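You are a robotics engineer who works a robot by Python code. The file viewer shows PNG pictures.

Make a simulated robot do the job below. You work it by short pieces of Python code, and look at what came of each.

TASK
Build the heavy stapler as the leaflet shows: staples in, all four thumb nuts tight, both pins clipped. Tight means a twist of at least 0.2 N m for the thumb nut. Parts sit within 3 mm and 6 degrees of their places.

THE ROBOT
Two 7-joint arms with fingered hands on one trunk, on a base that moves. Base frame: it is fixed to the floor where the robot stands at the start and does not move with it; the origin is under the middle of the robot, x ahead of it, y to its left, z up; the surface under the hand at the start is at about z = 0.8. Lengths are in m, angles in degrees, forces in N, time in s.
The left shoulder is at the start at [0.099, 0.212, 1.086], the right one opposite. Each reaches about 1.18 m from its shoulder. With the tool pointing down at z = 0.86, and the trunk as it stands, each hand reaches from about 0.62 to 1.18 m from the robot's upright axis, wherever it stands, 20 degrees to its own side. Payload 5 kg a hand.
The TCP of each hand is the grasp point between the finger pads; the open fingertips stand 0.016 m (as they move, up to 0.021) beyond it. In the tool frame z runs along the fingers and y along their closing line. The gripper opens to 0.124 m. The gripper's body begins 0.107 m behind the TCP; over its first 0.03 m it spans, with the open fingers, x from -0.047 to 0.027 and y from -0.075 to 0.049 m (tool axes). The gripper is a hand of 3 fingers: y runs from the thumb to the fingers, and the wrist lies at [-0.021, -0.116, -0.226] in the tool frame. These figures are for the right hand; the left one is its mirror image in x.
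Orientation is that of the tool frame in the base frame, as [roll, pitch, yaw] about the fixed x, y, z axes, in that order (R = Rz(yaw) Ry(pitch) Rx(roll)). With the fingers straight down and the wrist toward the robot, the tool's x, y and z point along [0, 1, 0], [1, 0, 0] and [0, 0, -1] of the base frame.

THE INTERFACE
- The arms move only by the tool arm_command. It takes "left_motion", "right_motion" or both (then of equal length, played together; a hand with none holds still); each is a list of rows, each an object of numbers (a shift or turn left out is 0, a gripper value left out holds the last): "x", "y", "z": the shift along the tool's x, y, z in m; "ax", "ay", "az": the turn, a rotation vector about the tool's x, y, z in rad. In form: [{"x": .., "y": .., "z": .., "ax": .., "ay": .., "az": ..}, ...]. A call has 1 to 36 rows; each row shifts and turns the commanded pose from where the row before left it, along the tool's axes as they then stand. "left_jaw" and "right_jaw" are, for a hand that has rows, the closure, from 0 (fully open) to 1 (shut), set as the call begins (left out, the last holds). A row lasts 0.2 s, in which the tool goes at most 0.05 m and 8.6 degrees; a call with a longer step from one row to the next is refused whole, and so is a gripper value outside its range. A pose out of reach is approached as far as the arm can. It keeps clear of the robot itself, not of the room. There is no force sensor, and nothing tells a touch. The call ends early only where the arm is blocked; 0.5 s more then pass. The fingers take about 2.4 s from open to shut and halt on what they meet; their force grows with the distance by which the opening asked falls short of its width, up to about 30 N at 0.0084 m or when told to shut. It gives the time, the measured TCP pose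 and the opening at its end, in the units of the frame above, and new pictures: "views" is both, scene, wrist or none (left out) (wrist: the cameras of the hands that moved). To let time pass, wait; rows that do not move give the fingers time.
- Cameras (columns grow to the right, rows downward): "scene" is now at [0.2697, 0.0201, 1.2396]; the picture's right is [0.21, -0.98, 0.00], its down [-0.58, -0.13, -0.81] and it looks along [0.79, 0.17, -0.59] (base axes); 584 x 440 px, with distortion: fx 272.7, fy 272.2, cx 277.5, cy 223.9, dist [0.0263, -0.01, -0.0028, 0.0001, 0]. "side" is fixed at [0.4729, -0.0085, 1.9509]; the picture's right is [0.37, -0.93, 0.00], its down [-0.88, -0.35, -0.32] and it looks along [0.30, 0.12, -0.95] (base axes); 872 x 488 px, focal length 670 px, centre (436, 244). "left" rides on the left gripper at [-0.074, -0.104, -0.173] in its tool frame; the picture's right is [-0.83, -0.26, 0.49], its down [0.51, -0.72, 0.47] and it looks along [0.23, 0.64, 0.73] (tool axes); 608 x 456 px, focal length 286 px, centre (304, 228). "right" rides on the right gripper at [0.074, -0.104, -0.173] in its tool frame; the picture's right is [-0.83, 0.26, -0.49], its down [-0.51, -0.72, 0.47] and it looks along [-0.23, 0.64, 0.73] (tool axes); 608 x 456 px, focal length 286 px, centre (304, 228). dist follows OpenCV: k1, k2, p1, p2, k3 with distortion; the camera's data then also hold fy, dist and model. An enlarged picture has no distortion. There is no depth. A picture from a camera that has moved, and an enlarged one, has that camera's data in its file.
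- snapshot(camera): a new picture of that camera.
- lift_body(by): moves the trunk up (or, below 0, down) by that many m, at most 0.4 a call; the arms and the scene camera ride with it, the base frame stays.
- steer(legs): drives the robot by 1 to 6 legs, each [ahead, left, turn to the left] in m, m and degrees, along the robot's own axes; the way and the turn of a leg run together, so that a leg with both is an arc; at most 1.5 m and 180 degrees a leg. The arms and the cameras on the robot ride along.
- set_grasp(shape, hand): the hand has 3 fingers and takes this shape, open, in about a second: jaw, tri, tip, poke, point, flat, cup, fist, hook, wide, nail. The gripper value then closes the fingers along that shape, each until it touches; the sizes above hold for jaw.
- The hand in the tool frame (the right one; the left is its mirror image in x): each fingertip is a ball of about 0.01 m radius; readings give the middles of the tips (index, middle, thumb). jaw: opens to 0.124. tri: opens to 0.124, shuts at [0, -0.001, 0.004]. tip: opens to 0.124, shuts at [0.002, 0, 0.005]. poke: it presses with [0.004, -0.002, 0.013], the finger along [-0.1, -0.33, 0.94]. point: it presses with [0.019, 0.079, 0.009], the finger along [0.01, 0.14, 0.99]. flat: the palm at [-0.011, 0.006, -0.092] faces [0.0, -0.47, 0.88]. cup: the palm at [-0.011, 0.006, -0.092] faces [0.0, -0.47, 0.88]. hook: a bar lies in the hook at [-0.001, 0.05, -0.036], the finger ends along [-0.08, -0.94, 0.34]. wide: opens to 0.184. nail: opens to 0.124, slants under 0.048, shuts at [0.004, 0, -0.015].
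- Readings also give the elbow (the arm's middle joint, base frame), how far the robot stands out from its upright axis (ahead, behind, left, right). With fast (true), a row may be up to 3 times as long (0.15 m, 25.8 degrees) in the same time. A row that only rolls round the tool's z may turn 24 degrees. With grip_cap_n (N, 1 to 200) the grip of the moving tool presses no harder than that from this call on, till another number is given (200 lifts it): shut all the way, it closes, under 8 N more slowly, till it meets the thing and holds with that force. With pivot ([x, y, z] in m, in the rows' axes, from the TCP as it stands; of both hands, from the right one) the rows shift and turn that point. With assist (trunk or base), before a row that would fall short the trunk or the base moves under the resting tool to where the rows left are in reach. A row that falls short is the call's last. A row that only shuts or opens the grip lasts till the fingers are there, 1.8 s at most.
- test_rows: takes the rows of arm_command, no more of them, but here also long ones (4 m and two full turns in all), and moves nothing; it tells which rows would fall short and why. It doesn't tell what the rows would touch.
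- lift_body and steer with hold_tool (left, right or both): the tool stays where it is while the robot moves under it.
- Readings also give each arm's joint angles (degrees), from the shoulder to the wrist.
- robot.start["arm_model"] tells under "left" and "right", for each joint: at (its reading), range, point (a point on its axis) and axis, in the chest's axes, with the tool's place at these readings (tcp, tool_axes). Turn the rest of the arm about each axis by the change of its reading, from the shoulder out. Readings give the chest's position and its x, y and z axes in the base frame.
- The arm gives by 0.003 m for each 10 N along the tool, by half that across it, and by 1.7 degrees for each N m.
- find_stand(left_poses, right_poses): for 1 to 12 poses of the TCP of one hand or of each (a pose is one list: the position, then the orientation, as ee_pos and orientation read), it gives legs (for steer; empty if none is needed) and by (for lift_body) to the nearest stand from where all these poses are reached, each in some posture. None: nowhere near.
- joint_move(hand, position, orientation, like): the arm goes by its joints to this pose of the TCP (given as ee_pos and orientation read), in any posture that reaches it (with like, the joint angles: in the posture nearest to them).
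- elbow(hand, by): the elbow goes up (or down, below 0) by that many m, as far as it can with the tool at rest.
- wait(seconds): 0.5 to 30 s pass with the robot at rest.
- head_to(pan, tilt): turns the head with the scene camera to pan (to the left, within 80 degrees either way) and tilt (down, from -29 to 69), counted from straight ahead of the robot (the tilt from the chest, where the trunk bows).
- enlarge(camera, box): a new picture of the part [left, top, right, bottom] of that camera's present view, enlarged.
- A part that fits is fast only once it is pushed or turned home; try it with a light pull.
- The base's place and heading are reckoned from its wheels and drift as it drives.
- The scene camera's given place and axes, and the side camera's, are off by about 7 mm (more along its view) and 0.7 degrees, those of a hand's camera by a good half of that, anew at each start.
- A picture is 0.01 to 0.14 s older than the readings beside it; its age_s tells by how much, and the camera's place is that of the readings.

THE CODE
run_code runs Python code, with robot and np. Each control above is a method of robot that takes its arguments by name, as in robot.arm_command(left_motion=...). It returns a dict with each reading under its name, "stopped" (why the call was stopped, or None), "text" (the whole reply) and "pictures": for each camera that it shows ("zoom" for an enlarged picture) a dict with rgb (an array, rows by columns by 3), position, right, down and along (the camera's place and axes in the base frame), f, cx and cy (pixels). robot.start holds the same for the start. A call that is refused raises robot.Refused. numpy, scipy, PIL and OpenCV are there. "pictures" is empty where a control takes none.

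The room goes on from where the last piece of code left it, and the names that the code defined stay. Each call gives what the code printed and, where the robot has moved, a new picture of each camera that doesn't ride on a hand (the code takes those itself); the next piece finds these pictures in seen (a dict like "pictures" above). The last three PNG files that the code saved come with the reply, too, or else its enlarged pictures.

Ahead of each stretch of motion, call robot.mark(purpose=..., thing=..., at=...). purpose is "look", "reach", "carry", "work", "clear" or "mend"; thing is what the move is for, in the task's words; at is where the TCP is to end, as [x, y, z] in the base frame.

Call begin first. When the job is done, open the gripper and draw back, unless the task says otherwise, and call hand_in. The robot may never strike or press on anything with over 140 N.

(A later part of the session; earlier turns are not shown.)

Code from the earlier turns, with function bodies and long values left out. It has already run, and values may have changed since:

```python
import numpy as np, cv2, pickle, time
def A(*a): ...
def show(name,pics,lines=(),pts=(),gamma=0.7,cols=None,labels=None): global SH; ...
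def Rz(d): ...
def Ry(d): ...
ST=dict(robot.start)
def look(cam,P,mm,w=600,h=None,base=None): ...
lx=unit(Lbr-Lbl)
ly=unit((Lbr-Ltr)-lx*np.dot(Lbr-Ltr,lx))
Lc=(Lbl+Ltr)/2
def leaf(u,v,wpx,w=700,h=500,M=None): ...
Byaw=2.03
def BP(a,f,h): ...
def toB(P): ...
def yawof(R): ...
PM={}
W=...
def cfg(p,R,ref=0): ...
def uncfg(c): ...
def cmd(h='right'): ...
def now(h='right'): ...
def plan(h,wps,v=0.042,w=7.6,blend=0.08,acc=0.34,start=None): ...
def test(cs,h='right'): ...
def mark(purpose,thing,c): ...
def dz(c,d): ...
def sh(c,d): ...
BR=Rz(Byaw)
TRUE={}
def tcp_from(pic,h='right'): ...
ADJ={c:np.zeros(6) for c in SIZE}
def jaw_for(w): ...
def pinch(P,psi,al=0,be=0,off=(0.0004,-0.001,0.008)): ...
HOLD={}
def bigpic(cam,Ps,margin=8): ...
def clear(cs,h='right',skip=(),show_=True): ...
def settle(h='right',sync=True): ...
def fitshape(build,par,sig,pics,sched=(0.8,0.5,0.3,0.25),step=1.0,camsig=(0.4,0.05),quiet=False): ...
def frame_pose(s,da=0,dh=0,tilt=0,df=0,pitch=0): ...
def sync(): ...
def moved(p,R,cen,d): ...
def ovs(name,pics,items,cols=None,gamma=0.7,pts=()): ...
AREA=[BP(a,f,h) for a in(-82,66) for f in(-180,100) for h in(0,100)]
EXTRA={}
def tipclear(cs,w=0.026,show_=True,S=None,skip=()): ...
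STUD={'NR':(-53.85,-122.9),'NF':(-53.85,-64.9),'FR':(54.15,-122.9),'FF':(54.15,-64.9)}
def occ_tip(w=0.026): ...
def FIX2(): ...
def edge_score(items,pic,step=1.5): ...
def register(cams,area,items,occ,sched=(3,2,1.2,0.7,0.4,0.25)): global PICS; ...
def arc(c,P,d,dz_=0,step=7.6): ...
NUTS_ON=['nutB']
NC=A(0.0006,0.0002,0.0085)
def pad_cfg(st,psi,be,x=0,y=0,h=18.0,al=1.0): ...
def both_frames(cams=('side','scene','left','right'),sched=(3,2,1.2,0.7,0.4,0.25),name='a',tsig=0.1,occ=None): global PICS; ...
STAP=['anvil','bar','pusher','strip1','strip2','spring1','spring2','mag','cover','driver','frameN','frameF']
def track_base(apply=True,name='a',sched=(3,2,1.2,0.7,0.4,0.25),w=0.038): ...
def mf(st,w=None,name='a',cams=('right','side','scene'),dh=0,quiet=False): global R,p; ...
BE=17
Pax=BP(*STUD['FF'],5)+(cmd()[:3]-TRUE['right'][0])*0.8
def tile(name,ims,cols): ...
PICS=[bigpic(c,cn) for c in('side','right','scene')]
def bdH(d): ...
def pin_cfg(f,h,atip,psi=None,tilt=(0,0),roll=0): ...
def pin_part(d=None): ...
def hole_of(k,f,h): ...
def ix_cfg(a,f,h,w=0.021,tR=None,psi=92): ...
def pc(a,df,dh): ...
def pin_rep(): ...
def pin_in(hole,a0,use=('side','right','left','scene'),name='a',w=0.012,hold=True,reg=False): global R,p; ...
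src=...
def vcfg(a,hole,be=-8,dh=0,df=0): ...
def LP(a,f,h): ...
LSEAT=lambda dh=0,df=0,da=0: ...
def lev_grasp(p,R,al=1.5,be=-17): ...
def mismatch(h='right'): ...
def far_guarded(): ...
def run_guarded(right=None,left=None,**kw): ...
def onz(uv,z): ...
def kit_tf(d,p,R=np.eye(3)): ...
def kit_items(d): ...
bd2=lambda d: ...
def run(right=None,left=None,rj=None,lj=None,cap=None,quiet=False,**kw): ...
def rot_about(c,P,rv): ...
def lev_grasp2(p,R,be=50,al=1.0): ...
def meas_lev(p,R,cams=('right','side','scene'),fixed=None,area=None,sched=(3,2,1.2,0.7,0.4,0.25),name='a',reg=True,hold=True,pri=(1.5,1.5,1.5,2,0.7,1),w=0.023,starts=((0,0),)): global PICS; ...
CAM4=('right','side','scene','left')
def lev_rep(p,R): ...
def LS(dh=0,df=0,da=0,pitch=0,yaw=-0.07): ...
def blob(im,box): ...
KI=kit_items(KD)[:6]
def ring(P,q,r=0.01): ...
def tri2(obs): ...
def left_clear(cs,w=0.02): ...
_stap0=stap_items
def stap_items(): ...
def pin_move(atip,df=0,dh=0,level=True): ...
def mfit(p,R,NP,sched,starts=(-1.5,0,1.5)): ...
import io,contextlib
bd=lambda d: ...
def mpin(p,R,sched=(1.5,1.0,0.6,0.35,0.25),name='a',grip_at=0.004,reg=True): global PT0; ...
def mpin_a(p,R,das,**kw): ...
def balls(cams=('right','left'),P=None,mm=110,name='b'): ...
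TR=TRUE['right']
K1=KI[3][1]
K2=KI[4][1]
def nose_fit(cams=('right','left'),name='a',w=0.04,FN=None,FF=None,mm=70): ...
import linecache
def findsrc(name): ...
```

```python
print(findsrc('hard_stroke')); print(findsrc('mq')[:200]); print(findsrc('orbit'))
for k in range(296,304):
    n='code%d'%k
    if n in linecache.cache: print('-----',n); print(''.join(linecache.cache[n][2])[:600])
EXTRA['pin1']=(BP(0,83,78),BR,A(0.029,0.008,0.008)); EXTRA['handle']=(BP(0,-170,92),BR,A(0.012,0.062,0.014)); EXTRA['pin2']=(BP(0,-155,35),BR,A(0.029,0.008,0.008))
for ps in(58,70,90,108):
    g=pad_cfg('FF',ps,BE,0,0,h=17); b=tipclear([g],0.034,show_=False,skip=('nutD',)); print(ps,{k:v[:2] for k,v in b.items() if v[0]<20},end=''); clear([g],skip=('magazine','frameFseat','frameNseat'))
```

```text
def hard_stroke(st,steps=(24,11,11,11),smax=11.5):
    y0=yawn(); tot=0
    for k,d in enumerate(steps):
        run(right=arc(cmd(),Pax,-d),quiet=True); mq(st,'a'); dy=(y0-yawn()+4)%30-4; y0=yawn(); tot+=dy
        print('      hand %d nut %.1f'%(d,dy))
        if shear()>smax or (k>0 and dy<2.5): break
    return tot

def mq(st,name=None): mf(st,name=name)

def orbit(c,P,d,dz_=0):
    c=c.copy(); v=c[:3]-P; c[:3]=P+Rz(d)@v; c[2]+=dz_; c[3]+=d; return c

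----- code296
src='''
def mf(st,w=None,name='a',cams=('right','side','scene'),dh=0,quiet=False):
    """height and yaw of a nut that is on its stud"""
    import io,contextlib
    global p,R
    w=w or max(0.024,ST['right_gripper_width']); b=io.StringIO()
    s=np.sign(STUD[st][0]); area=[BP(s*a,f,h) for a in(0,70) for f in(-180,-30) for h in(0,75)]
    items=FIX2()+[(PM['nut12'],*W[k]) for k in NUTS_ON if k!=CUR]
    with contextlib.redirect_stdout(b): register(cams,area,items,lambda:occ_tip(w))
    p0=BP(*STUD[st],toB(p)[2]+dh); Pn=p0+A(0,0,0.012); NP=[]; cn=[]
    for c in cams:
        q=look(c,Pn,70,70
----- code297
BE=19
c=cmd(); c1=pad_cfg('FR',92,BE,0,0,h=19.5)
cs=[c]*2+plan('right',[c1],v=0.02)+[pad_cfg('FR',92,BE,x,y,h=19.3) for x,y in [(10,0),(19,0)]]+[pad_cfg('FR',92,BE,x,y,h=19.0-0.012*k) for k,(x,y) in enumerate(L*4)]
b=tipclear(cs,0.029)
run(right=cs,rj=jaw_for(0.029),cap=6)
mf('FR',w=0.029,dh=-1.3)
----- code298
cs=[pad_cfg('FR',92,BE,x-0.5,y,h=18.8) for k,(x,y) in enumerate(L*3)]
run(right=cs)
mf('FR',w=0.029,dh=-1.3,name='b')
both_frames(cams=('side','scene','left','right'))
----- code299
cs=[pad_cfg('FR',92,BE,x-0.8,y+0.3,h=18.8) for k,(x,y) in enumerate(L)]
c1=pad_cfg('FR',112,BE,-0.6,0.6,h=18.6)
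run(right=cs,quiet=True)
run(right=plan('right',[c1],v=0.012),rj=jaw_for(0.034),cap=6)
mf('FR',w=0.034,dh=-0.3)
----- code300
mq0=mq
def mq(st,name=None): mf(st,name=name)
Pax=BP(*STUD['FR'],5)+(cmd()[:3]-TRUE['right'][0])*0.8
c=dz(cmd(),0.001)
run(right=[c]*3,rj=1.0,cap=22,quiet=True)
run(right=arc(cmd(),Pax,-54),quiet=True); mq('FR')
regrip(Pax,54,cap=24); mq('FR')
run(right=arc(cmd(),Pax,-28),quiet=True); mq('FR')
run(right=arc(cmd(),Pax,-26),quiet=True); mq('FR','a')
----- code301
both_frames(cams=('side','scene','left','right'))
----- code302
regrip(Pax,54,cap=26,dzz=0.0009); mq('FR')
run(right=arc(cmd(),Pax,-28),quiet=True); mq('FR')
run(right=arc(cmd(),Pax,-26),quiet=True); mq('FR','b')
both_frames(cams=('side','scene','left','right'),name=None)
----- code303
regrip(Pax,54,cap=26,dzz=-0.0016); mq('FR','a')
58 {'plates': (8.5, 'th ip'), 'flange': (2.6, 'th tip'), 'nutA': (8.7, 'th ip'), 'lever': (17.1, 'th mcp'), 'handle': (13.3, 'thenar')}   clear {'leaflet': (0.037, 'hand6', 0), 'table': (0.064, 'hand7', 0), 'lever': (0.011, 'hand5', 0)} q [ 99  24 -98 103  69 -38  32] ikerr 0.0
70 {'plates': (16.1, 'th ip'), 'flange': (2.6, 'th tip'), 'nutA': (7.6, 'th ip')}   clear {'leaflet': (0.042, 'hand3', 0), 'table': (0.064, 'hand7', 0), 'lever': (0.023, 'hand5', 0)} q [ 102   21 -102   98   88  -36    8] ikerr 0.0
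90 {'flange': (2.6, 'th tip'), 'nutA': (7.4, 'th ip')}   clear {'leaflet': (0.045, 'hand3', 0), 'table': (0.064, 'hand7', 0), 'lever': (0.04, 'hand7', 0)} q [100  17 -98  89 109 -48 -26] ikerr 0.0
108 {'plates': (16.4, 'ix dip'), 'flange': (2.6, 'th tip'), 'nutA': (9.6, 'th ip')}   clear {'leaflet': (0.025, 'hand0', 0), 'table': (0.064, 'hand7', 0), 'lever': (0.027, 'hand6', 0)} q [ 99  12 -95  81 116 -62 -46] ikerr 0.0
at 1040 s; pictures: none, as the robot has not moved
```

```python
sync()
g=pad_cfg('FF',62,BE,0,0,h=17.2); hv=sh(g,BR@A(0.006,0,0.085))
c0=cmd(); c1=dz(c0,0.035); c2=(c1+hv)/2; c2[2]=0.955
cs=[c0]*3+plan('right',[c1,c2,hv],v=[0.012,0.025,0.02],blend=[0.012,0.04]); print(len(cs)); tipclear(cs[6:],0.055); clear(cs[6:],skip=('lever',)); test(cs)
mark('clear','front pin',hv); run(right=cs,rj=jaw_for(0.054),cap=8); HOLD.clear()
TRUE['right']=uncfg(cmd()); register(CAM4,AREA,stap_items(),lambda:occ_tip(0.054)); settle(sync=False); TR=TRUE['right']
it=nose_fit(cams=('side','left','scene'),w=0.054,name='b',mm=70)
show('a',[look('side',BP(20,83,78),30,900),look('side',BP(-18,83,78),30,900)])
```

```text
19
   tipclear {'plates': (17.3, 'th tip', 8), 'leaflet': (70.2, 'mi pip', 12), 'flange': (87.7, 'th tip', 12), 'pinholder': (401.3, 'wrist', 12), 'clips': (447.0, 'wrist', 12), 'wall': (381.3, 'mi mcp', 12), 'pin1': (19.3, 'th tip', 0), 'nutB': (109.1, 'th tip', 11), 'nutC': (105.8, 'th tip', 9), 'nutA': (74.9, 'th tip', 12), 'nutD': (76.2, 'th tip', 12), 'lever': (17.7, 'th tip', 9), 'handle': (16.9, 'th ip', 10), 'pin2': (67.2, 'th tip', 12)}
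   clear {'leaflet': (0.076, 'hand6', 12), 'tray': (0.074, 'elbow', 0), 'magazine': (0.033, 'tip', 0), 'frameFseat': (0.016, 'tip', 0), 'frameNseat': (0.013, 'tip', 0)} q [ 92  23 -79 105  74 -55  21] ikerr 0.0
19 rows: every row is in reach
right fingertips at the last pose, as now bent (base frame): [[0.628, 0.428, 0.921], [0.644, 0.383, 0.99], [0.601, 0.373, 0.922]]
right at [0.6201 0.3994 0.9209] [61.8  0.9 16.7] err mm/deg [-0.3 -0.3 -0.1 -0.2 -0.1 -0.3] w 0.0552 q [ 91  23 -79 105  73 -56  21] elb [ 0.51 -0.17  1.09] t 1047.0
   reg  right 1147/2141 side 1420/2266 scene 1194/2133 left 907/2033
   true right [0.6214 0.3997 0.9221] [61.87  0.68 16.68] true-cmd [ 1.04  0.04  1.19 -0.13 -0.32 -0.32]
  n 3853 inl 0.74 {'n': '0.11~0.06', 'f': '1.11~0.06', 'l': '0.10~0.06'}
  cams [[-0.03, -0.07, -0.01, 0.0, -0.0, 0.0], [0.25, 0.07, 0.39, 0.02, -0.02, 0.02], [0.01, -0.09, -0.25, 0.01, -0.01, 0.01]]
   inner faces -13.05 14.74 outer width 33.79 lever [ 3.07 83.47 78.28]
at 1047 s; pictures: scene, side, a.png
```

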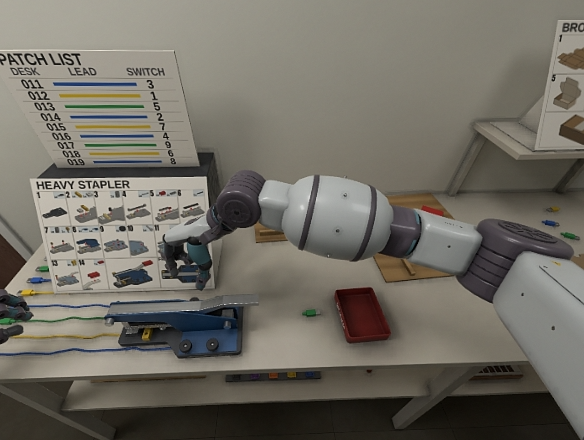

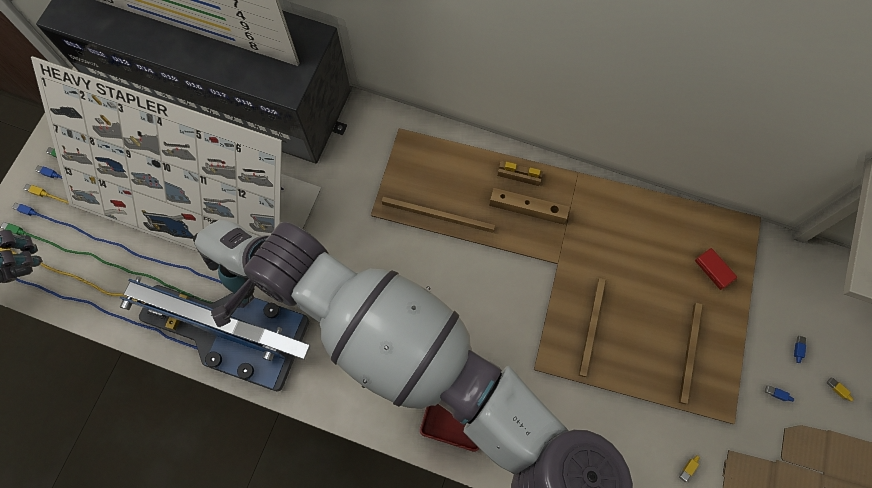

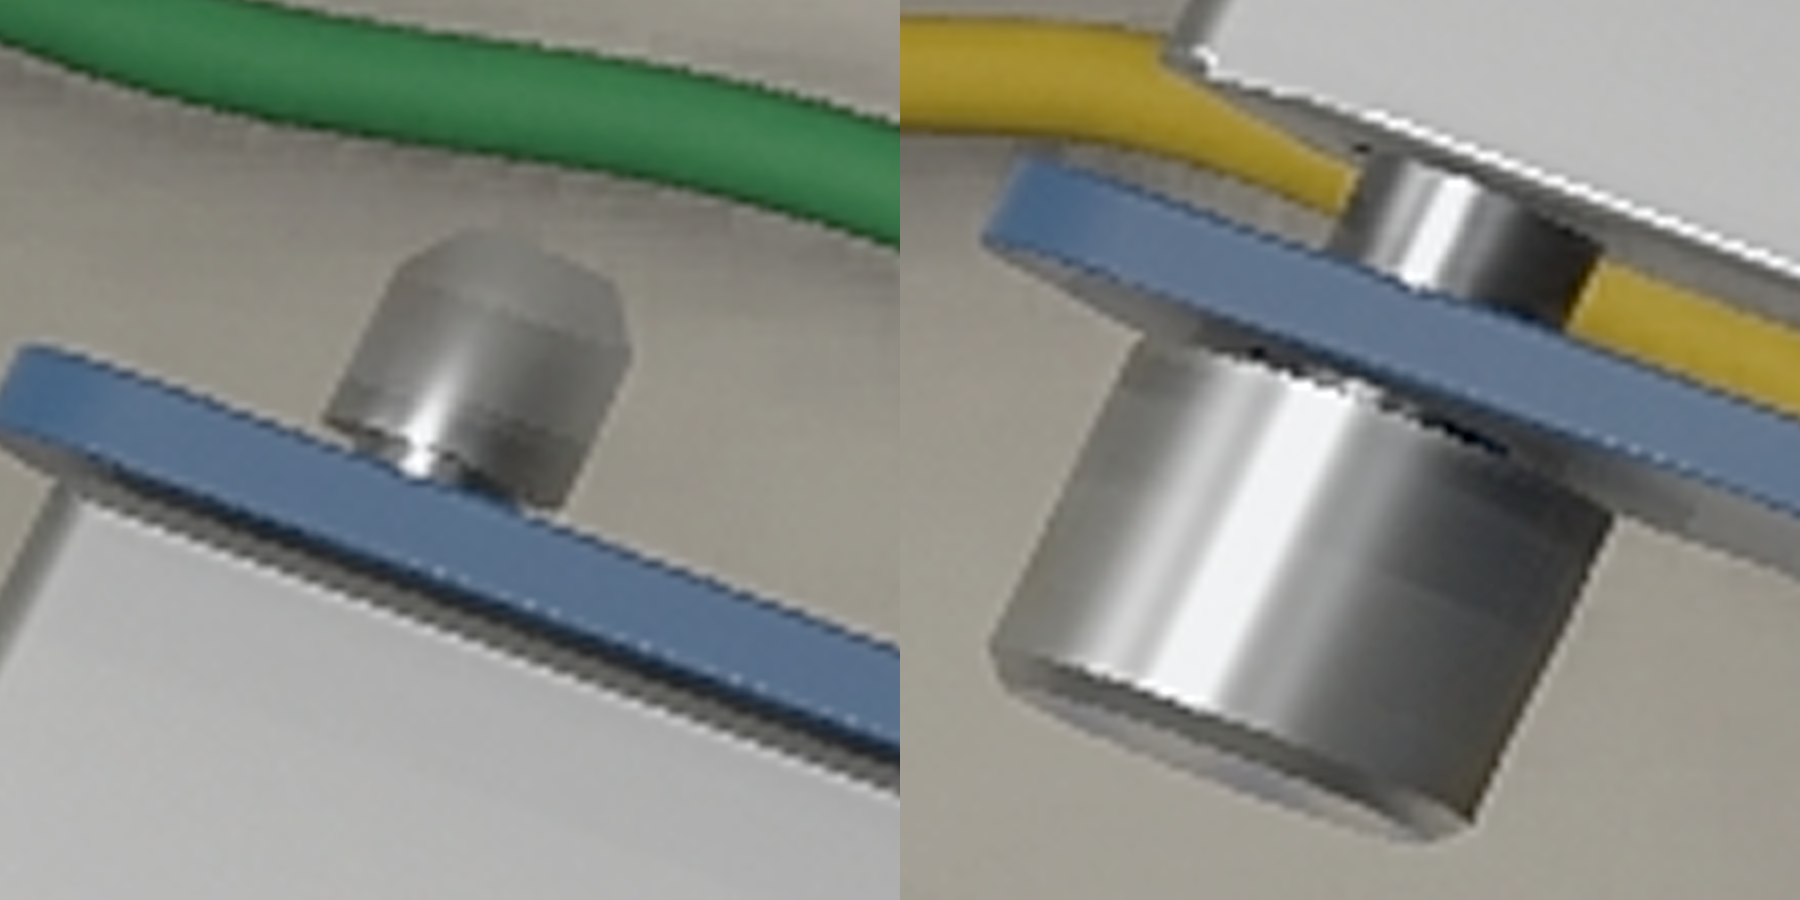

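```python
W['frameN'],W['frameF']=it[0][1:],it[1][1:]; W['lever']=it[2][1:]
both_frames(cams=('side','scene','left','right'),name=None,occ=lambda:occ_tip(0.054))
register(CAM4,AREA,stap_items(),lambda:occ_tip(0.054)); settle(sync=False); sync()
CUR='nutD'; p,R=W['nutD']
g=pad_cfg('FF',62,BE,0,0,h=17.6); cs=plan('right',[sh(g,BR@A(0.001,0,0.03)),g],v=[0.014,0.008],blend=[0.01]); tipclear(cs,0.036,skip=('nutD',))
mark('mend','thumb nut',g); run(right=cs+[g],rj=jaw_for(0.035),cap=8)
mf('FF',w=0.035)
```

```text
n 5585 inl 0.68 {'xN': '-0.18~0.05', 'yN': '0.36~0.06', 'zN': '-0.13~0.06', 'tN': '0.02~0.03', 'rN': '0.31~0.02', 'xF': '-0.65~0.13', 'yF': '0.30~0.08', 'zF': '-0.03~0.07', 'tF': '-0.11~0.08', 'rF': '0.02~0.03'}
  cams [[-0.01, 0.02, -0.03, -0.0, -0.0, -0.0], [0.11, -0.2, -0.15, -0.03, 0.02, 0.04], [0.22, -0.31, 0.59, -0.05, 0.04, -0.02], [-0.42, -1.26, -2.96, -0.0, 0.0, -0.59]]
   hole -65 [-0.32  0.14 -0.11]
   hole -123 [-0.01  0.14 -0.11]
   heel [-12.45 -49.54  -0.13] [ -11.78 -174.53   -0.13] nose [-13.13  83.46  77.88]
   hole -65 [-0.64  0.35  0.04]
   hole -123 [-0.62  0.35  0.05]
   heel [ 11.71 -49.56  -0.04] [  11.74 -174.56   -0.03] nose [11.52 83.44 77.95]
   reg  right 1003/2056 side 1378/2196 scene 1182/2087 left 864/1982
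   true right [0.6214 0.3992 0.9214] [61.84  0.96 16.92] true-cmd [ 1.07 -0.52  0.43 -0.16 -0.04 -0.08]
   tipclear {'plates': (10.4, 'th ip', 8), 'leaflet': (33.3, 'mi pip', 8), 'flange': (3.2, 'th tip', 8), 'pinholder': (355.7, 'wrist', 8), 'clips': (407.2, 'wrist', 8), 'wall': (381.0, 'mi mcp', 0), 'pin1': (101.6, 'ix pip', 7), 'nutB': (71.8, 'th ip', 8), 'nutC': (73.2, 'th tip', 8), 'nutA': (8.3, 'th ip', 8), 'lever': (14.3, 'th ip', 4), 'handle': (16.6, 'th ip', 3), 'pin2': (28.5, 'th prox', 8)}
right at [0.6152 0.3997 0.8355] [61.8  0.8 16.8] err mm/deg [ 0.9  0.3 -0.9 -0.2 -0.2 -0.2] w 0.0382 q [ 86  23 -82 102  68 -51  19] elb [ 0.5  -0.17  1.05] t 1049.1
   psi 62.0 lag 0.43 | nut [-0.05  0.03  1.22] yaw 1.3 sc 300 | pads [ 0.  -0.2 15.9] t-c [-0.  -0.1 -1.6] w 38.2 shear 1.8 | reg  right 188/1694 side 342/1803 scene 384/1906
at 1049 s; pictures: scene, side, a.png
```

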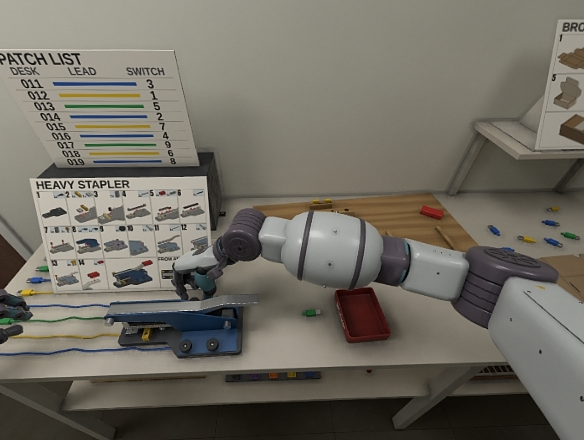

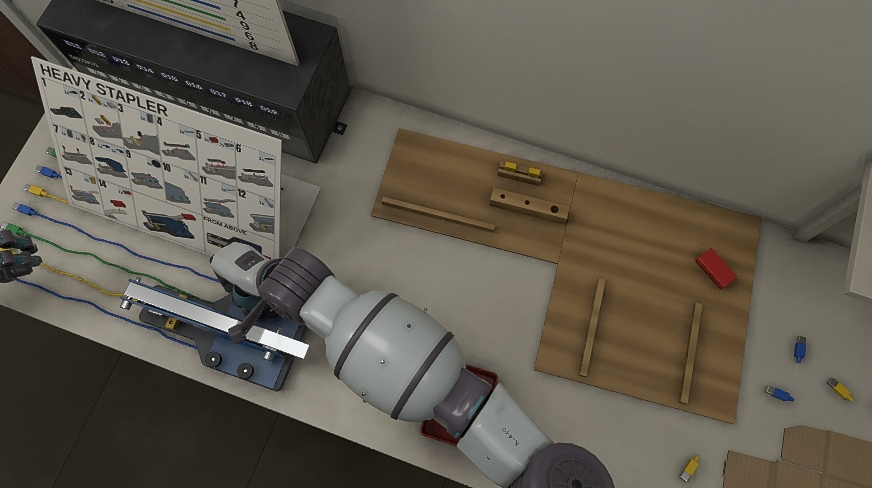

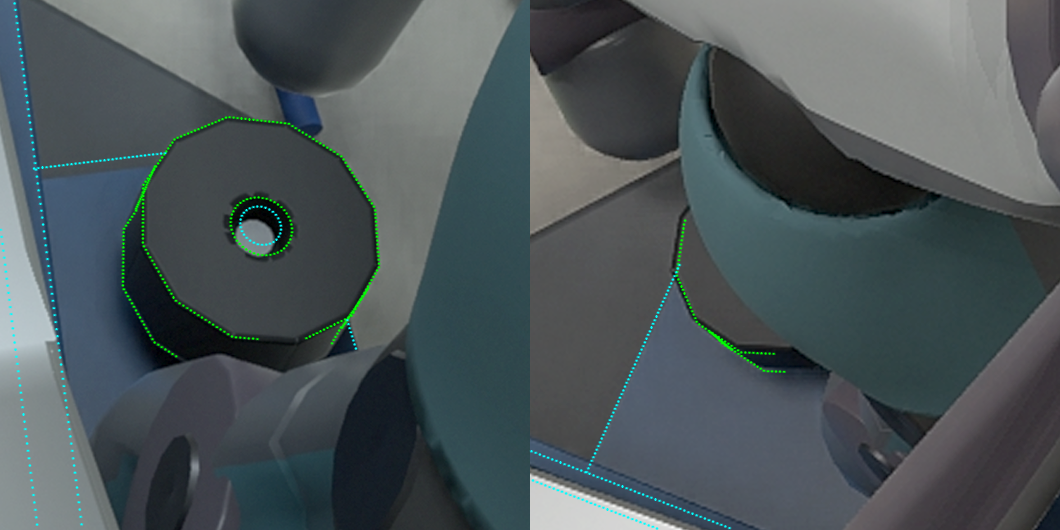

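```python
for s,k,v in((-1,'N',(-0.14,0.37,-0.10,0.02,0.35)),(1,'F',(0.54,0.56,-0.08,0.01,-0.46))):
    W['frame'+k]=moved(*frame_pose(s),(s*12.2,-94,0),dict(x=v[0],y=v[1],z=v[2],rx=0,ry=v[3],rz=v[4]))
W['nutD']=(BP(54.08,-65.19,3.22),BR@Rz(0.6)); W['pin1']=(BP(-28.3,82.9,77.8),BR@Ry(90)); STAP.append('pin1')
def frames2(cams=('side','scene','left'),name='a',w=0.036,sched=(1.5,1.0,0.6,0.35,0.25),r0=0):
    global PICS
    occ_tip(w); area=[BP(a,f,h) for a in(-65,70) for f in(-180,100) for h in(0,95)]; PICS=[bigpic(c,area) for c in cams]; fx=_stap0(); FN,FF_,LV=W['frameN'],W['frameF'],W['lever']
    def bd(d):
        return [(fx[0][0],*moved(*FN,(-54,-123,0),dict(x=d['xN'],y=0,z=0,rx=0,ry=0,rz=d['rN']))),(fx[1][0],*moved(*FF_,(54,-123,0),dict(x=d['xF'],y=d['yF'],z=0,rx=0,ry=0,rz=d['rF']+r0))),(PM['lever'],*moved(*LV,(0,-93.4,0),dict(x=0,y=d['yL'],z=0,rx=0,ry=0,rz=d['rL']+r0*1.19)))]+fx[2:]
    cs={'right':(1.0,0.1),'side':(0.1,0.005),'scene':(0.5,0.05),'left':(0.7,0.05)}
    o,ad=fitshape(bd,dict(xN=0.,rN=0.,xF=0.,yF=0.,rF=0.,yL=0.,rL=0.),dict(xN=.15,rN=.1,xF=.2,yF=.2,rF=.4,yL=.2,rL=.4),PICS,sched=sched,step=1.0,camsig=[cs[c] for c in cams],quiet=True)
    for q,a in zip(PICS,ad): q.adj=a
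    it=bd(o); W['frameN'],W['frameF'],W['lever']=[x[1:] for x in it[:3]]
    f_=lambda k,s,f,h:toB(W[k][0]+W[k][1]@A(s*12.2,f,h)*1e-3)[0]
    print('   noses %.2f %.2f width %.2f | rear %.2f %.2f | lever nose %.2f'%(f_('frameN',-1,83,78),f_('frameF',1,83,78),f_('frameF',1,83,78)-f_('frameN',-1,83,78)+6,f_('frameN',-1,-155,35),f_('frameF',1,-155,35),toB(W['lever'][0]+W['lever'][1]@A(0,80.2,8.1)*1e-3)[0]),[int(edge_score(it[:3],q)[0]) for q in PICS])
    if name: ovs(name,[PICS[0].around(BP(0,60,80),110,900,700),PICS[0].around(BP(0,-130,40),160,900,700)],it,cols=2)
TRUE['right']=uncfg(cmd()); register(CAM4,AREA,stap_items(),lambda:occ_tip(0.038)); settle(sync=False)
frames2(name='b')
def nutq(st='FF',name='a',w=0.036,free_h=0.3,cams=('right','side')):
    """hand and nut yaw against the whole stapler"""
    global p,R
    s=np.sign(STUD[st][0]); area=[BP(s*a,f,h) for a in(0,70) for f in(-180,0) for h in(0,90)]
    items=[x for x in stap_items() if np.linalg.norm(x[1]-W[CUR][0])>1e-4]
    with contextlib.redirect_stdout(io.StringIO()): register(cams,area,items,lambda:occ_tip(w))
    p0=BP(*STUD[st],3.25); NP=[look(c,p0+A(0,0,0.012),75,700) for c in cams]; a0=[q.adj.copy() for q in NP]; best=None
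    for y in(0,10,20):
        for q,a in zip(NP,a0): q.adj=a.copy()
        bd=lambda d:[(PM['nut12'],p0+A(0,0,d['z'])*1e-3,BR@Rz(y+d['r']))]+items
        o,ad=fitshape(bd,dict(z=0.,r=0.),dict(z=free_h,r=6),NP,sched=(1.6,1.2,0.7,0.4,0.25,0.2),step=0.5,camsig=[{'right':(0.8,0.05),'side':(0.05,0.005),'scene':(0.3,0.02)}[c] for c in cams],quiet=True)
        for q,a in zip(NP,ad): q.adj=a
        it=bd(o); sc=sum(edge_score(it[:1],q,0.5)[0] for q in NP)
        if best is None or sc>best[0]: best=(sc,it,ad)
    sc,it,ad=best; p,R=it[0][1:]; W[CUR]=(p,R)
    for q,a in zip(NP,ad): q.adj=a
    ADJ['right']=ad[0].copy(); TRUE['right']=tcp_from(NP[0]); tp,tR=TRUE['right']; ft=np.array(ST['right_fingertips'])*1e3; c=cfg(tp,tR,cmd()[3])
    print('   psi %.1f lag cam %.2f read %.2f | nut h %.2f yaw %.1f sc %.0f | pads'%(cmd()[3],c[3]-cmd()[3],now()[3]-cmd()[3],toB(p)[2],yawof(BR.T@R)%30,sc),np.round(toB(tp+tR@NC)-A(*STUD[st],0),1),'w %.1f shear %.1f'%(ST['right_gripper_width']*1e3,ft[0,0]-ft[2,0]))
    if name: ovs(name,NP,it,cols=len(NP))
nutq()
```

```text
reg  right 1433/2125 side 1417/2231 scene 1374/2145 left 910/2054
   true right [0.6147 0.3996 0.8367] [61.8   0.45 16.5 ] true-cmd [ 0.31  0.2   0.33 -0.2  -0.55 -0.5 ]
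   noses -13.16 14.73 width 33.88 | rear -11.78 12.38 | lever nose 3.14 [1173, 1153, 691]
   psi 62.0 lag cam -0.27 read -0.16 | nut h 3.60 yaw 1.5 sc 328 | pads [ 0.4  0.1 17.8] w 38.2 shear 1.8
at 1049 s; pictures: b.png, a.png
```

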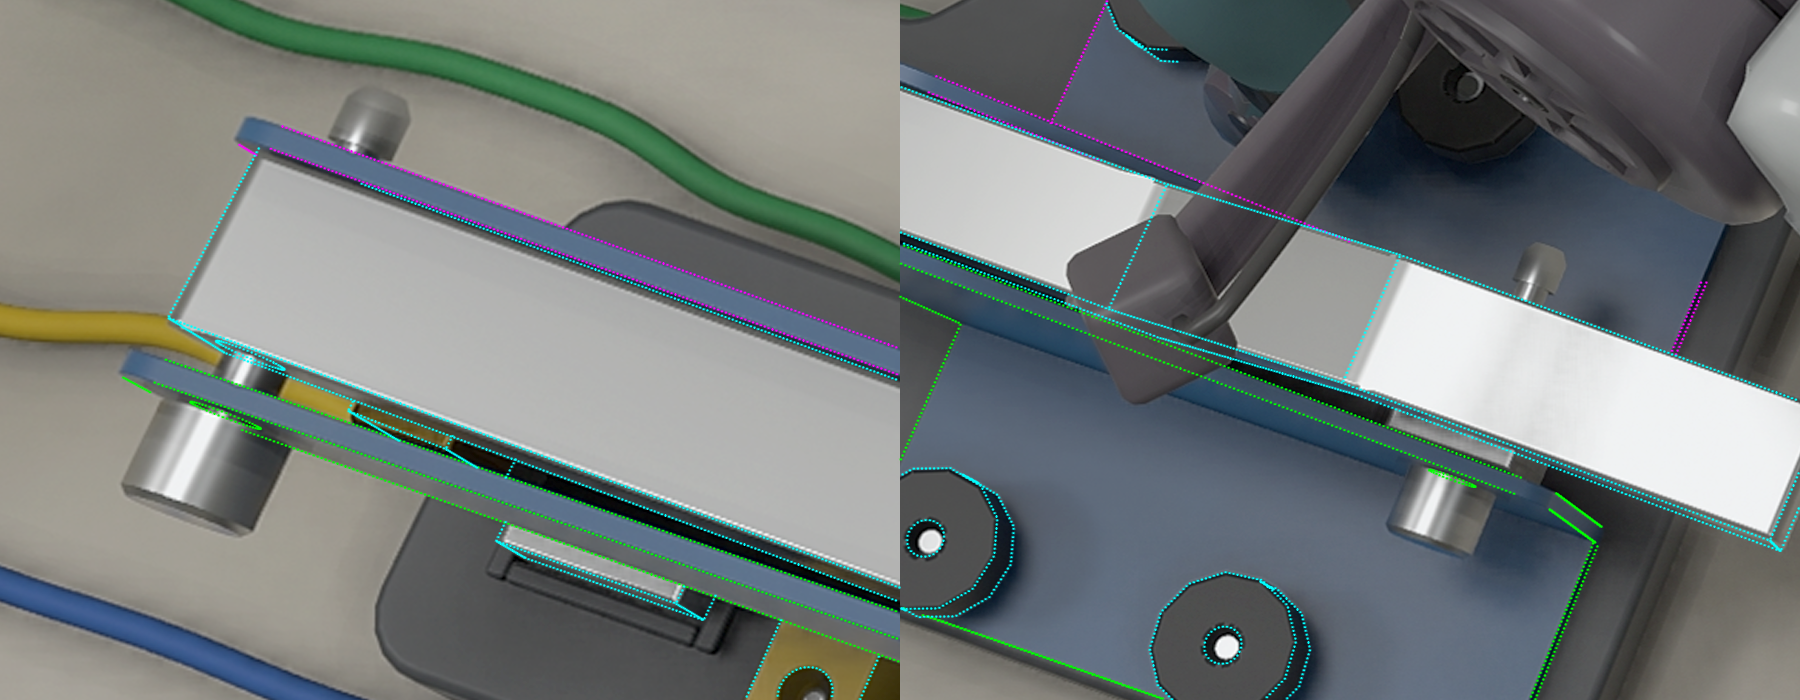

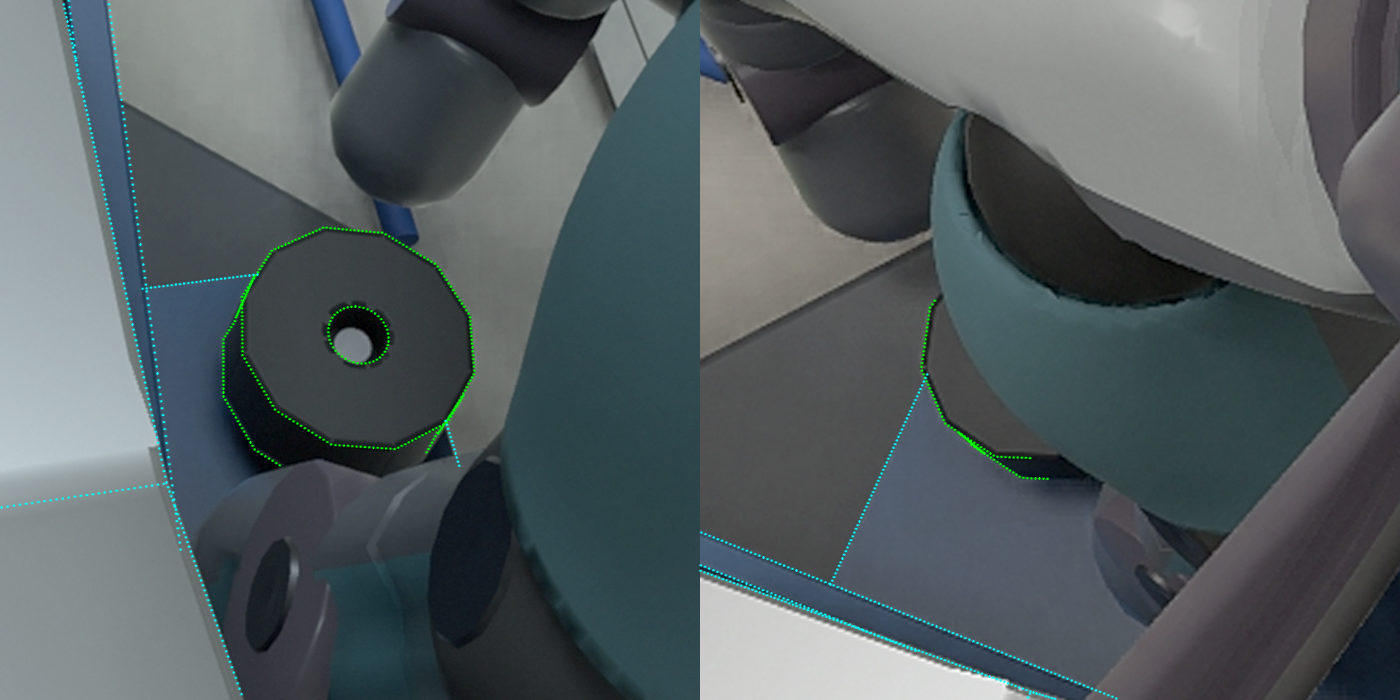

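```python
sync(); Pax=BP(*STUD['FF'],5)
c=pad_cfg('FF',cmd()[3],BE,0,0,h=16.7); run(right=[c]*3,rj=1.0,cap=26,quiet=True); nutq(name=None,w=0.024)
run(right=arc(cmd(),Pax,18),quiet=True); nutq(w=0.024)
```

```text
psi 61.7 lag cam -0.05 read 0.02 | nut h 3.56 yaw 29.6 sc 240 | pads [ 0.4 -0.1 17.8] w 19.9 shear 1.1
   psi 79.7 lag cam -0.63 read -0.49 | nut h 3.68 yaw 5.3 sc 274 | pads [ 1.4  0.8 16.4] w 18.0 shear -2.1
at 1051 s; pictures: scene, side, a.png
```

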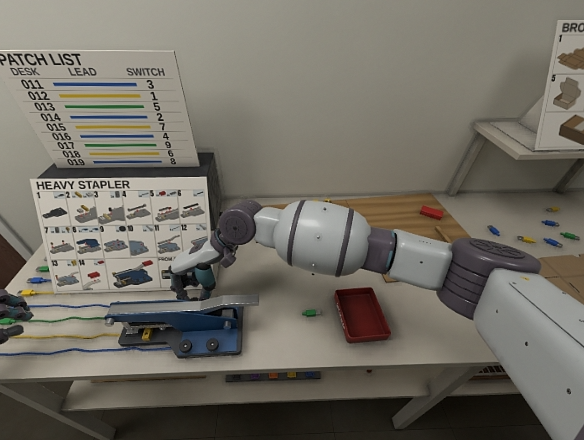

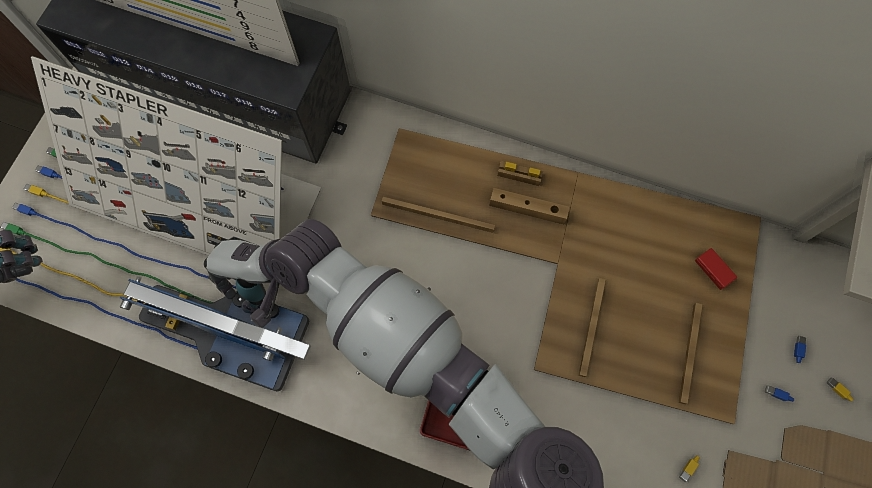

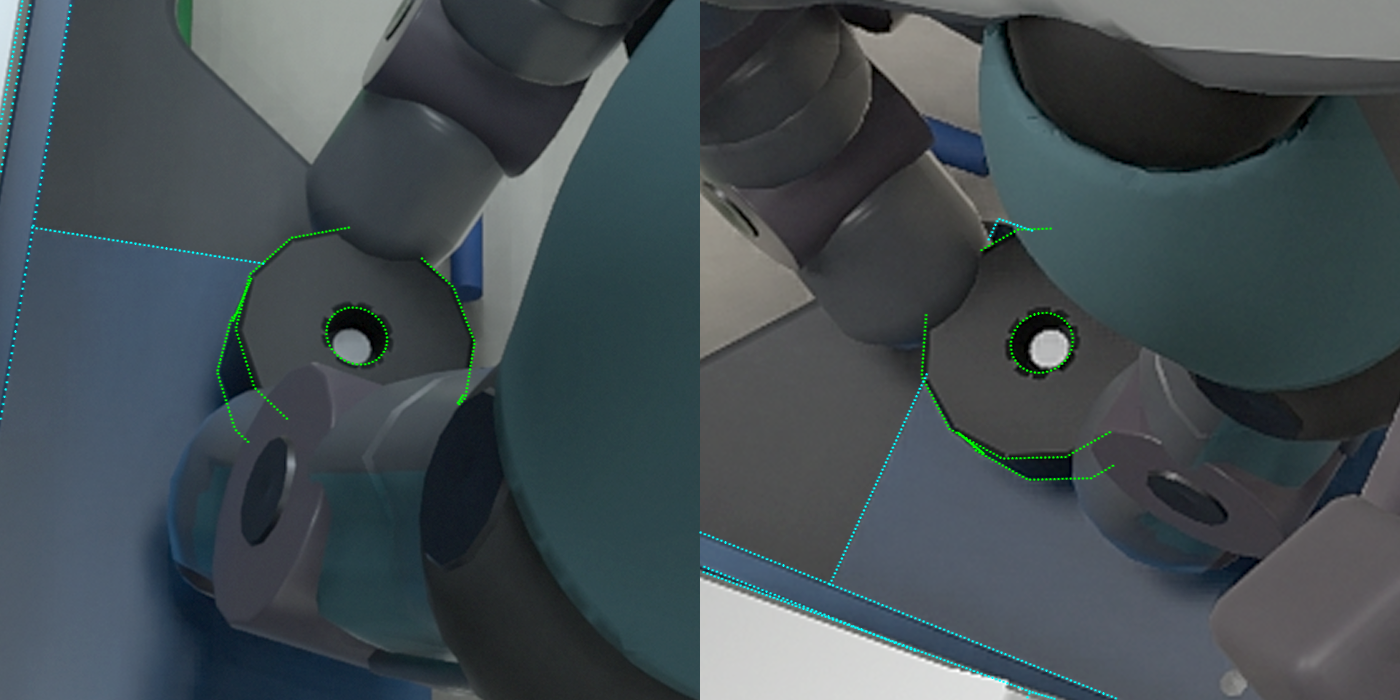

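```python
run(right=arc(cmd(),Pax,14),quiet=True); nutq(w=0.024,name=None)
run(right=arc(cmd(),Pax,14),quiet=True); nutq(w=0.024)
```

```text
psi 93.7 lag cam 0.20 read 0.15 | nut h 3.60 yaw 5.8 sc 263 | pads [-3.   1.5 16.9] w 18.1 shear -1.0
   psi 107.7 lag cam -0.11 read -0.30 | nut h 3.66 yaw 12.0 sc 296 | pads [-2.8  0.5 16.8] w 18.2 shear -0.1
at 1054 s; pictures: scene, side, a.png
```

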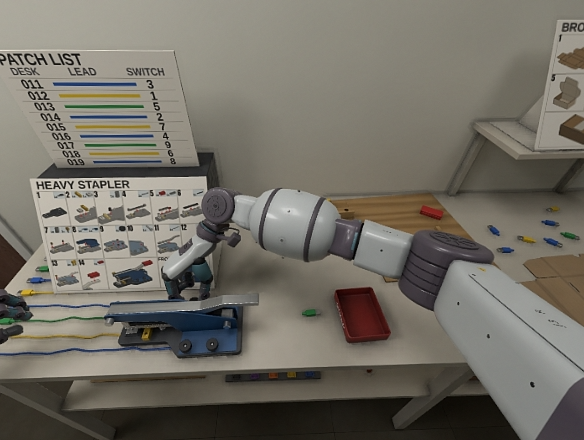

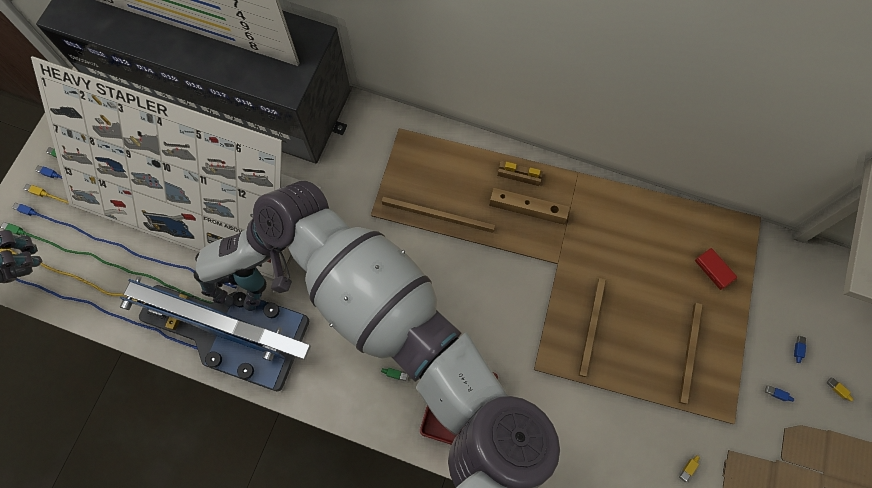

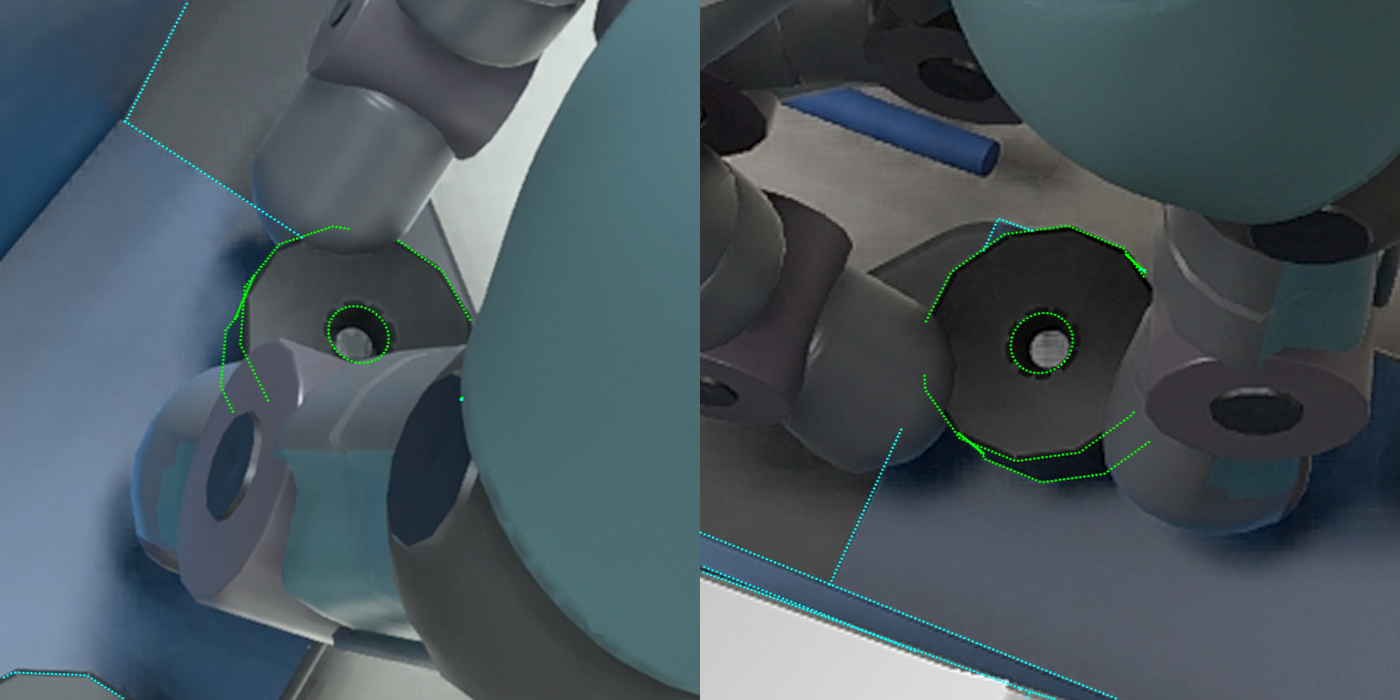

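```python
TRUE['right']=(cmd()[:3]+(TRUE['right'][0]-cmd()[:3])*0.3,TRUE['right'][1]); sync()
def side_cfg(a,f=27,h=82,be=15): return pinch(BP(a,f,h),Byaw+90,1,be,off=NC)
c0=cmd(); c1=dz(c0,0.025); c1[3]=104; s1=side_cfg(42,f=10,h=78); s2=side_cfg(32)
cs=[c0]*2+plan('right',[c1,s1,s2],v=[0.012,0.022,0.008],blend=[0.012,0.01])+[s2]; tipclear(cs[4:],0.035,skip=('nutD',)); clear(cs,skip=('lever',))
mark('mend','side frame',side_cfg(26)); run(right=cs,rj=jaw_for(0.034),cap=12)
TRUE['right']=uncfg(cmd()); register(CAM4,AREA,stap_items(),lambda:occ_tip(0.035)); settle(sync=False); frames2(cams=('side','scene','left','right'),name=None); balls(cams=('side','right'),mm=110)
```

```text
tipclear {'plates': (4.2, 'ix dip', 7), 'leaflet': (46.0, 'wrist', 0), 'flange': (30.2, 'th tip', 0), 'pinholder': (343.2, 'wrist', 0), 'clips': (382.4, 'wrist', 0), 'wall': (296.8, 'wrist', 0), 'pin1': (-0.1, 'ix dip', 8), 'nutB': (96.5, 'th tip', 0), 'nutC': (85.2, 'ix tip', 0), 'nutA': (27.1, 'th tip', 0), 'lever': (7.9, 'ix dip', 7), 'handle': (42.7, 'th ip', 0), 'pin2': (53.6, 'th ip', 0)}
   clear {'leaflet': (0.026, 'hand0', 0), 'table': (0.063, 'hand7', 0), 'magazine': (0.012, 'tip', 12), 'frameFseat': (0.004, 'tip', 12), 'frameNseat': (0.031, 'tip', 11)} q [ 93   8 -82  88  93 -61 -16] ikerr 0.0
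right at [0.5863 0.4923 0.9015] [93.  1. 15.] err mm/deg [-1.8  0.3  0.6  0.3 -0.  -0. ] w 0.0359 q [ 93   8 -82  88  93 -61 -16] elb [ 0.54 -0.04  1.1 ] t 1057.1
   reg  right 781/1867 side 1385/2115 scene 1327/2188 left 926/2092
   true right [0.5881 0.4939 0.903 ] [93.09  1.22 14.91] true-cmd [-0.03  1.88  2.19  0.36  0.22 -0.09]
   noses -13.18 14.61 width 33.79 | rear -11.82 12.39 | lever nose 3.24 [1104, 1111, 636, 676]
   index [32.2 56.6 85. ] thumb [32.4  1.6 84.5] w 0.0359
at 1057 s; pictures: scene, side, b.png
```

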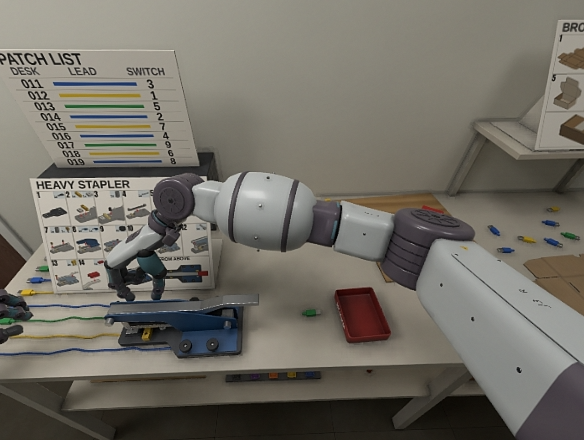

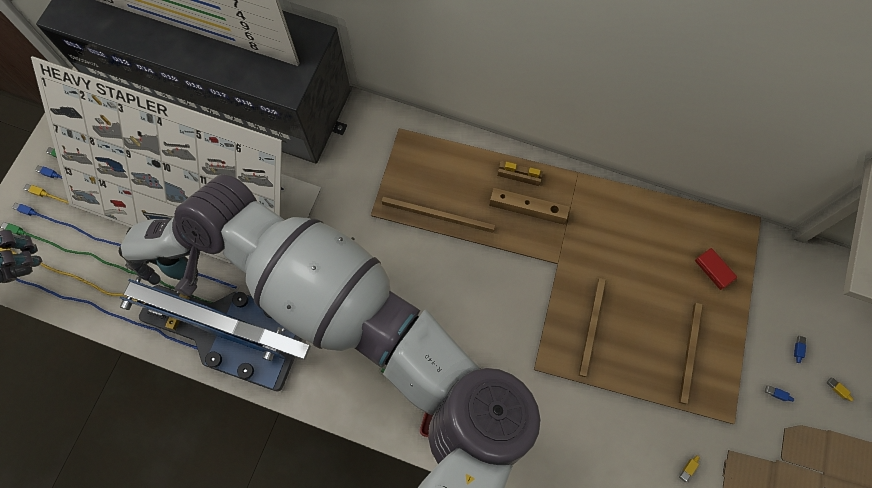

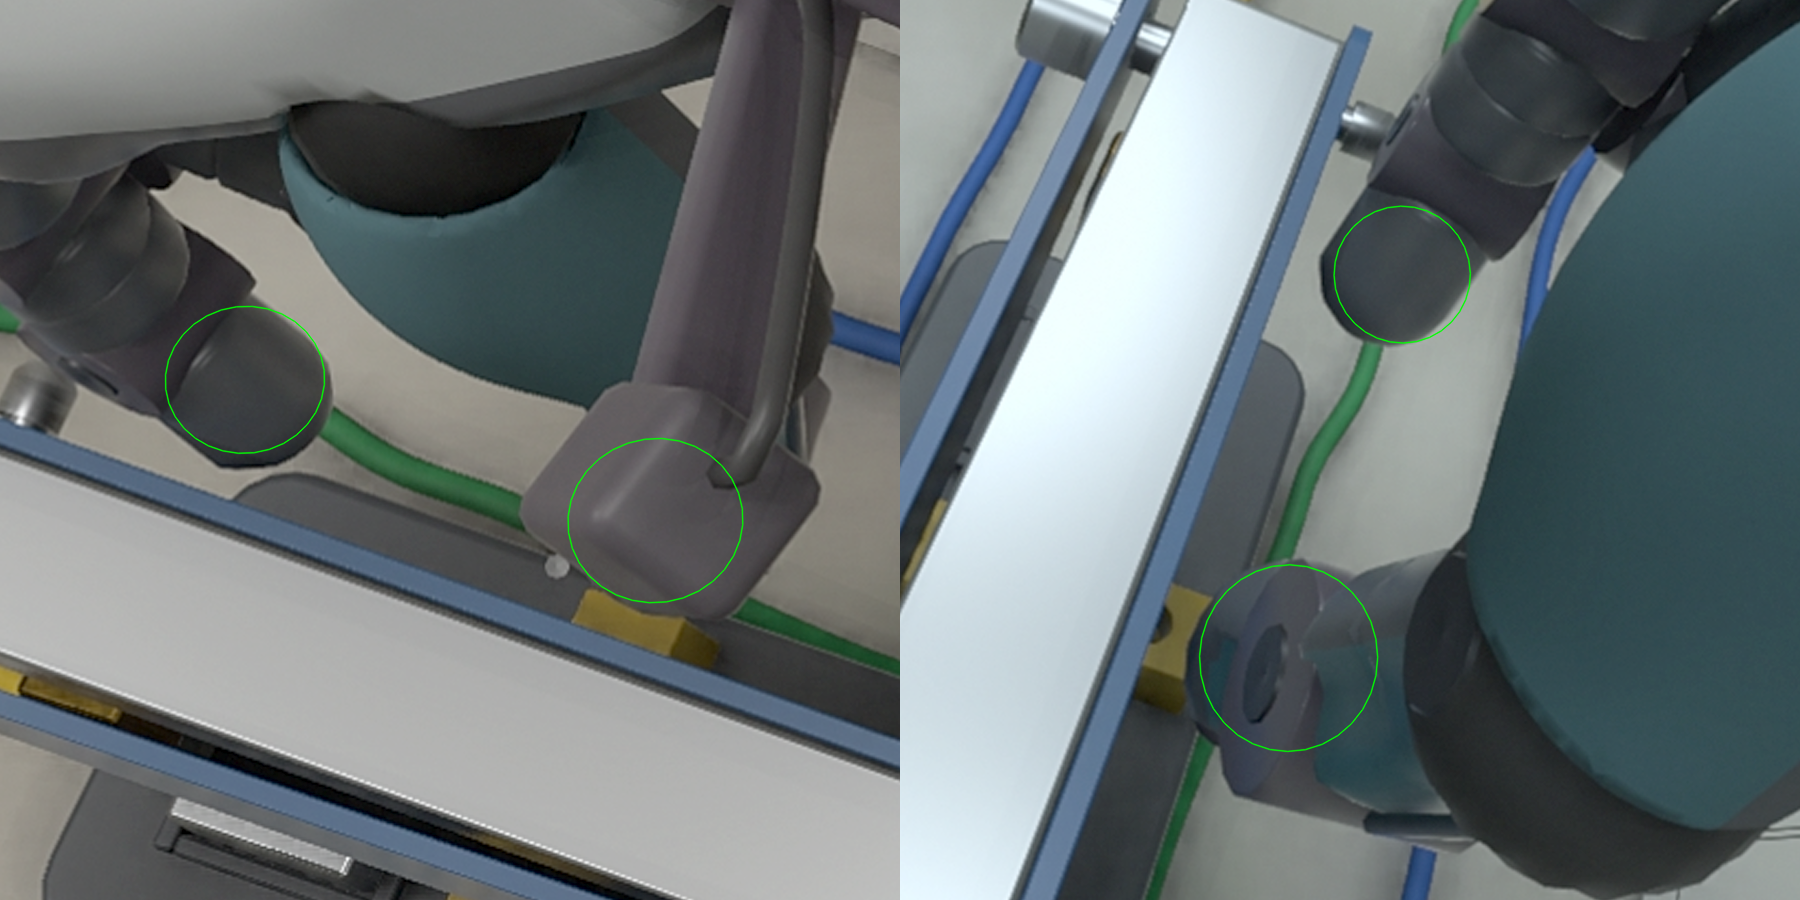

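```python
ca=sh(cmd(),BR@A(-0.002,-0.005,-0.001)); c=sh(ca,BR@A(-0.0045,0,0)); run(right=plan('right',[ca,c],v=[0.004,0.0012],blend=[0.001])+[c])
def chk(r0=0):
    TRUE['right']=uncfg(cmd()); o=track_base(apply=False,name=None,w=0.035); register(CAM4,AREA,stap_items(),lambda:occ_tip(0.035)); settle(sync=False); frames2(cams=('side','scene','left','right'),name='a',r0=r0); balls(cams=('side','right'),mm=110)
chk()
```

```text
right at [0.5822 0.4864 0.9007] [93.   1.1 14.9] err mm/deg [ 0.3 -0.3  0.9  0.2  0.1 -0.1] w 0.0360 q [ 93   9 -82  90  93 -61 -15] elb [ 0.54 -0.05  1.09] t 1058.6
  n 3064 inl 0.63 {'x': '0.10~0.03', 'y': '-0.00~0.04', 'r': '-0.00~0.01'}
  cams [[-0.0, -0.0, -0.0, 0.0, -0.0, 0.0]]
   score (np.float32(1279.9916), np.int64(2028))
   reg  right 796/1852 side 1285/2029 scene 1351/2147 left 893/2042
   true right [0.5833 0.4875 0.9006] [93.05  1.22 14.88] true-cmd [ 1.44  0.81  0.74  0.32  0.22 -0.12]
   noses -13.18 14.50 width 33.68 | rear -11.86 12.29 | lever nose 3.11 [1108, 1079, 622, 672]
   index [27.1 50.4 82.6] thumb [27.3 -4.6 82. ] w 0.036
at 1059 s; pictures: scene, side, a.png, b.png
```

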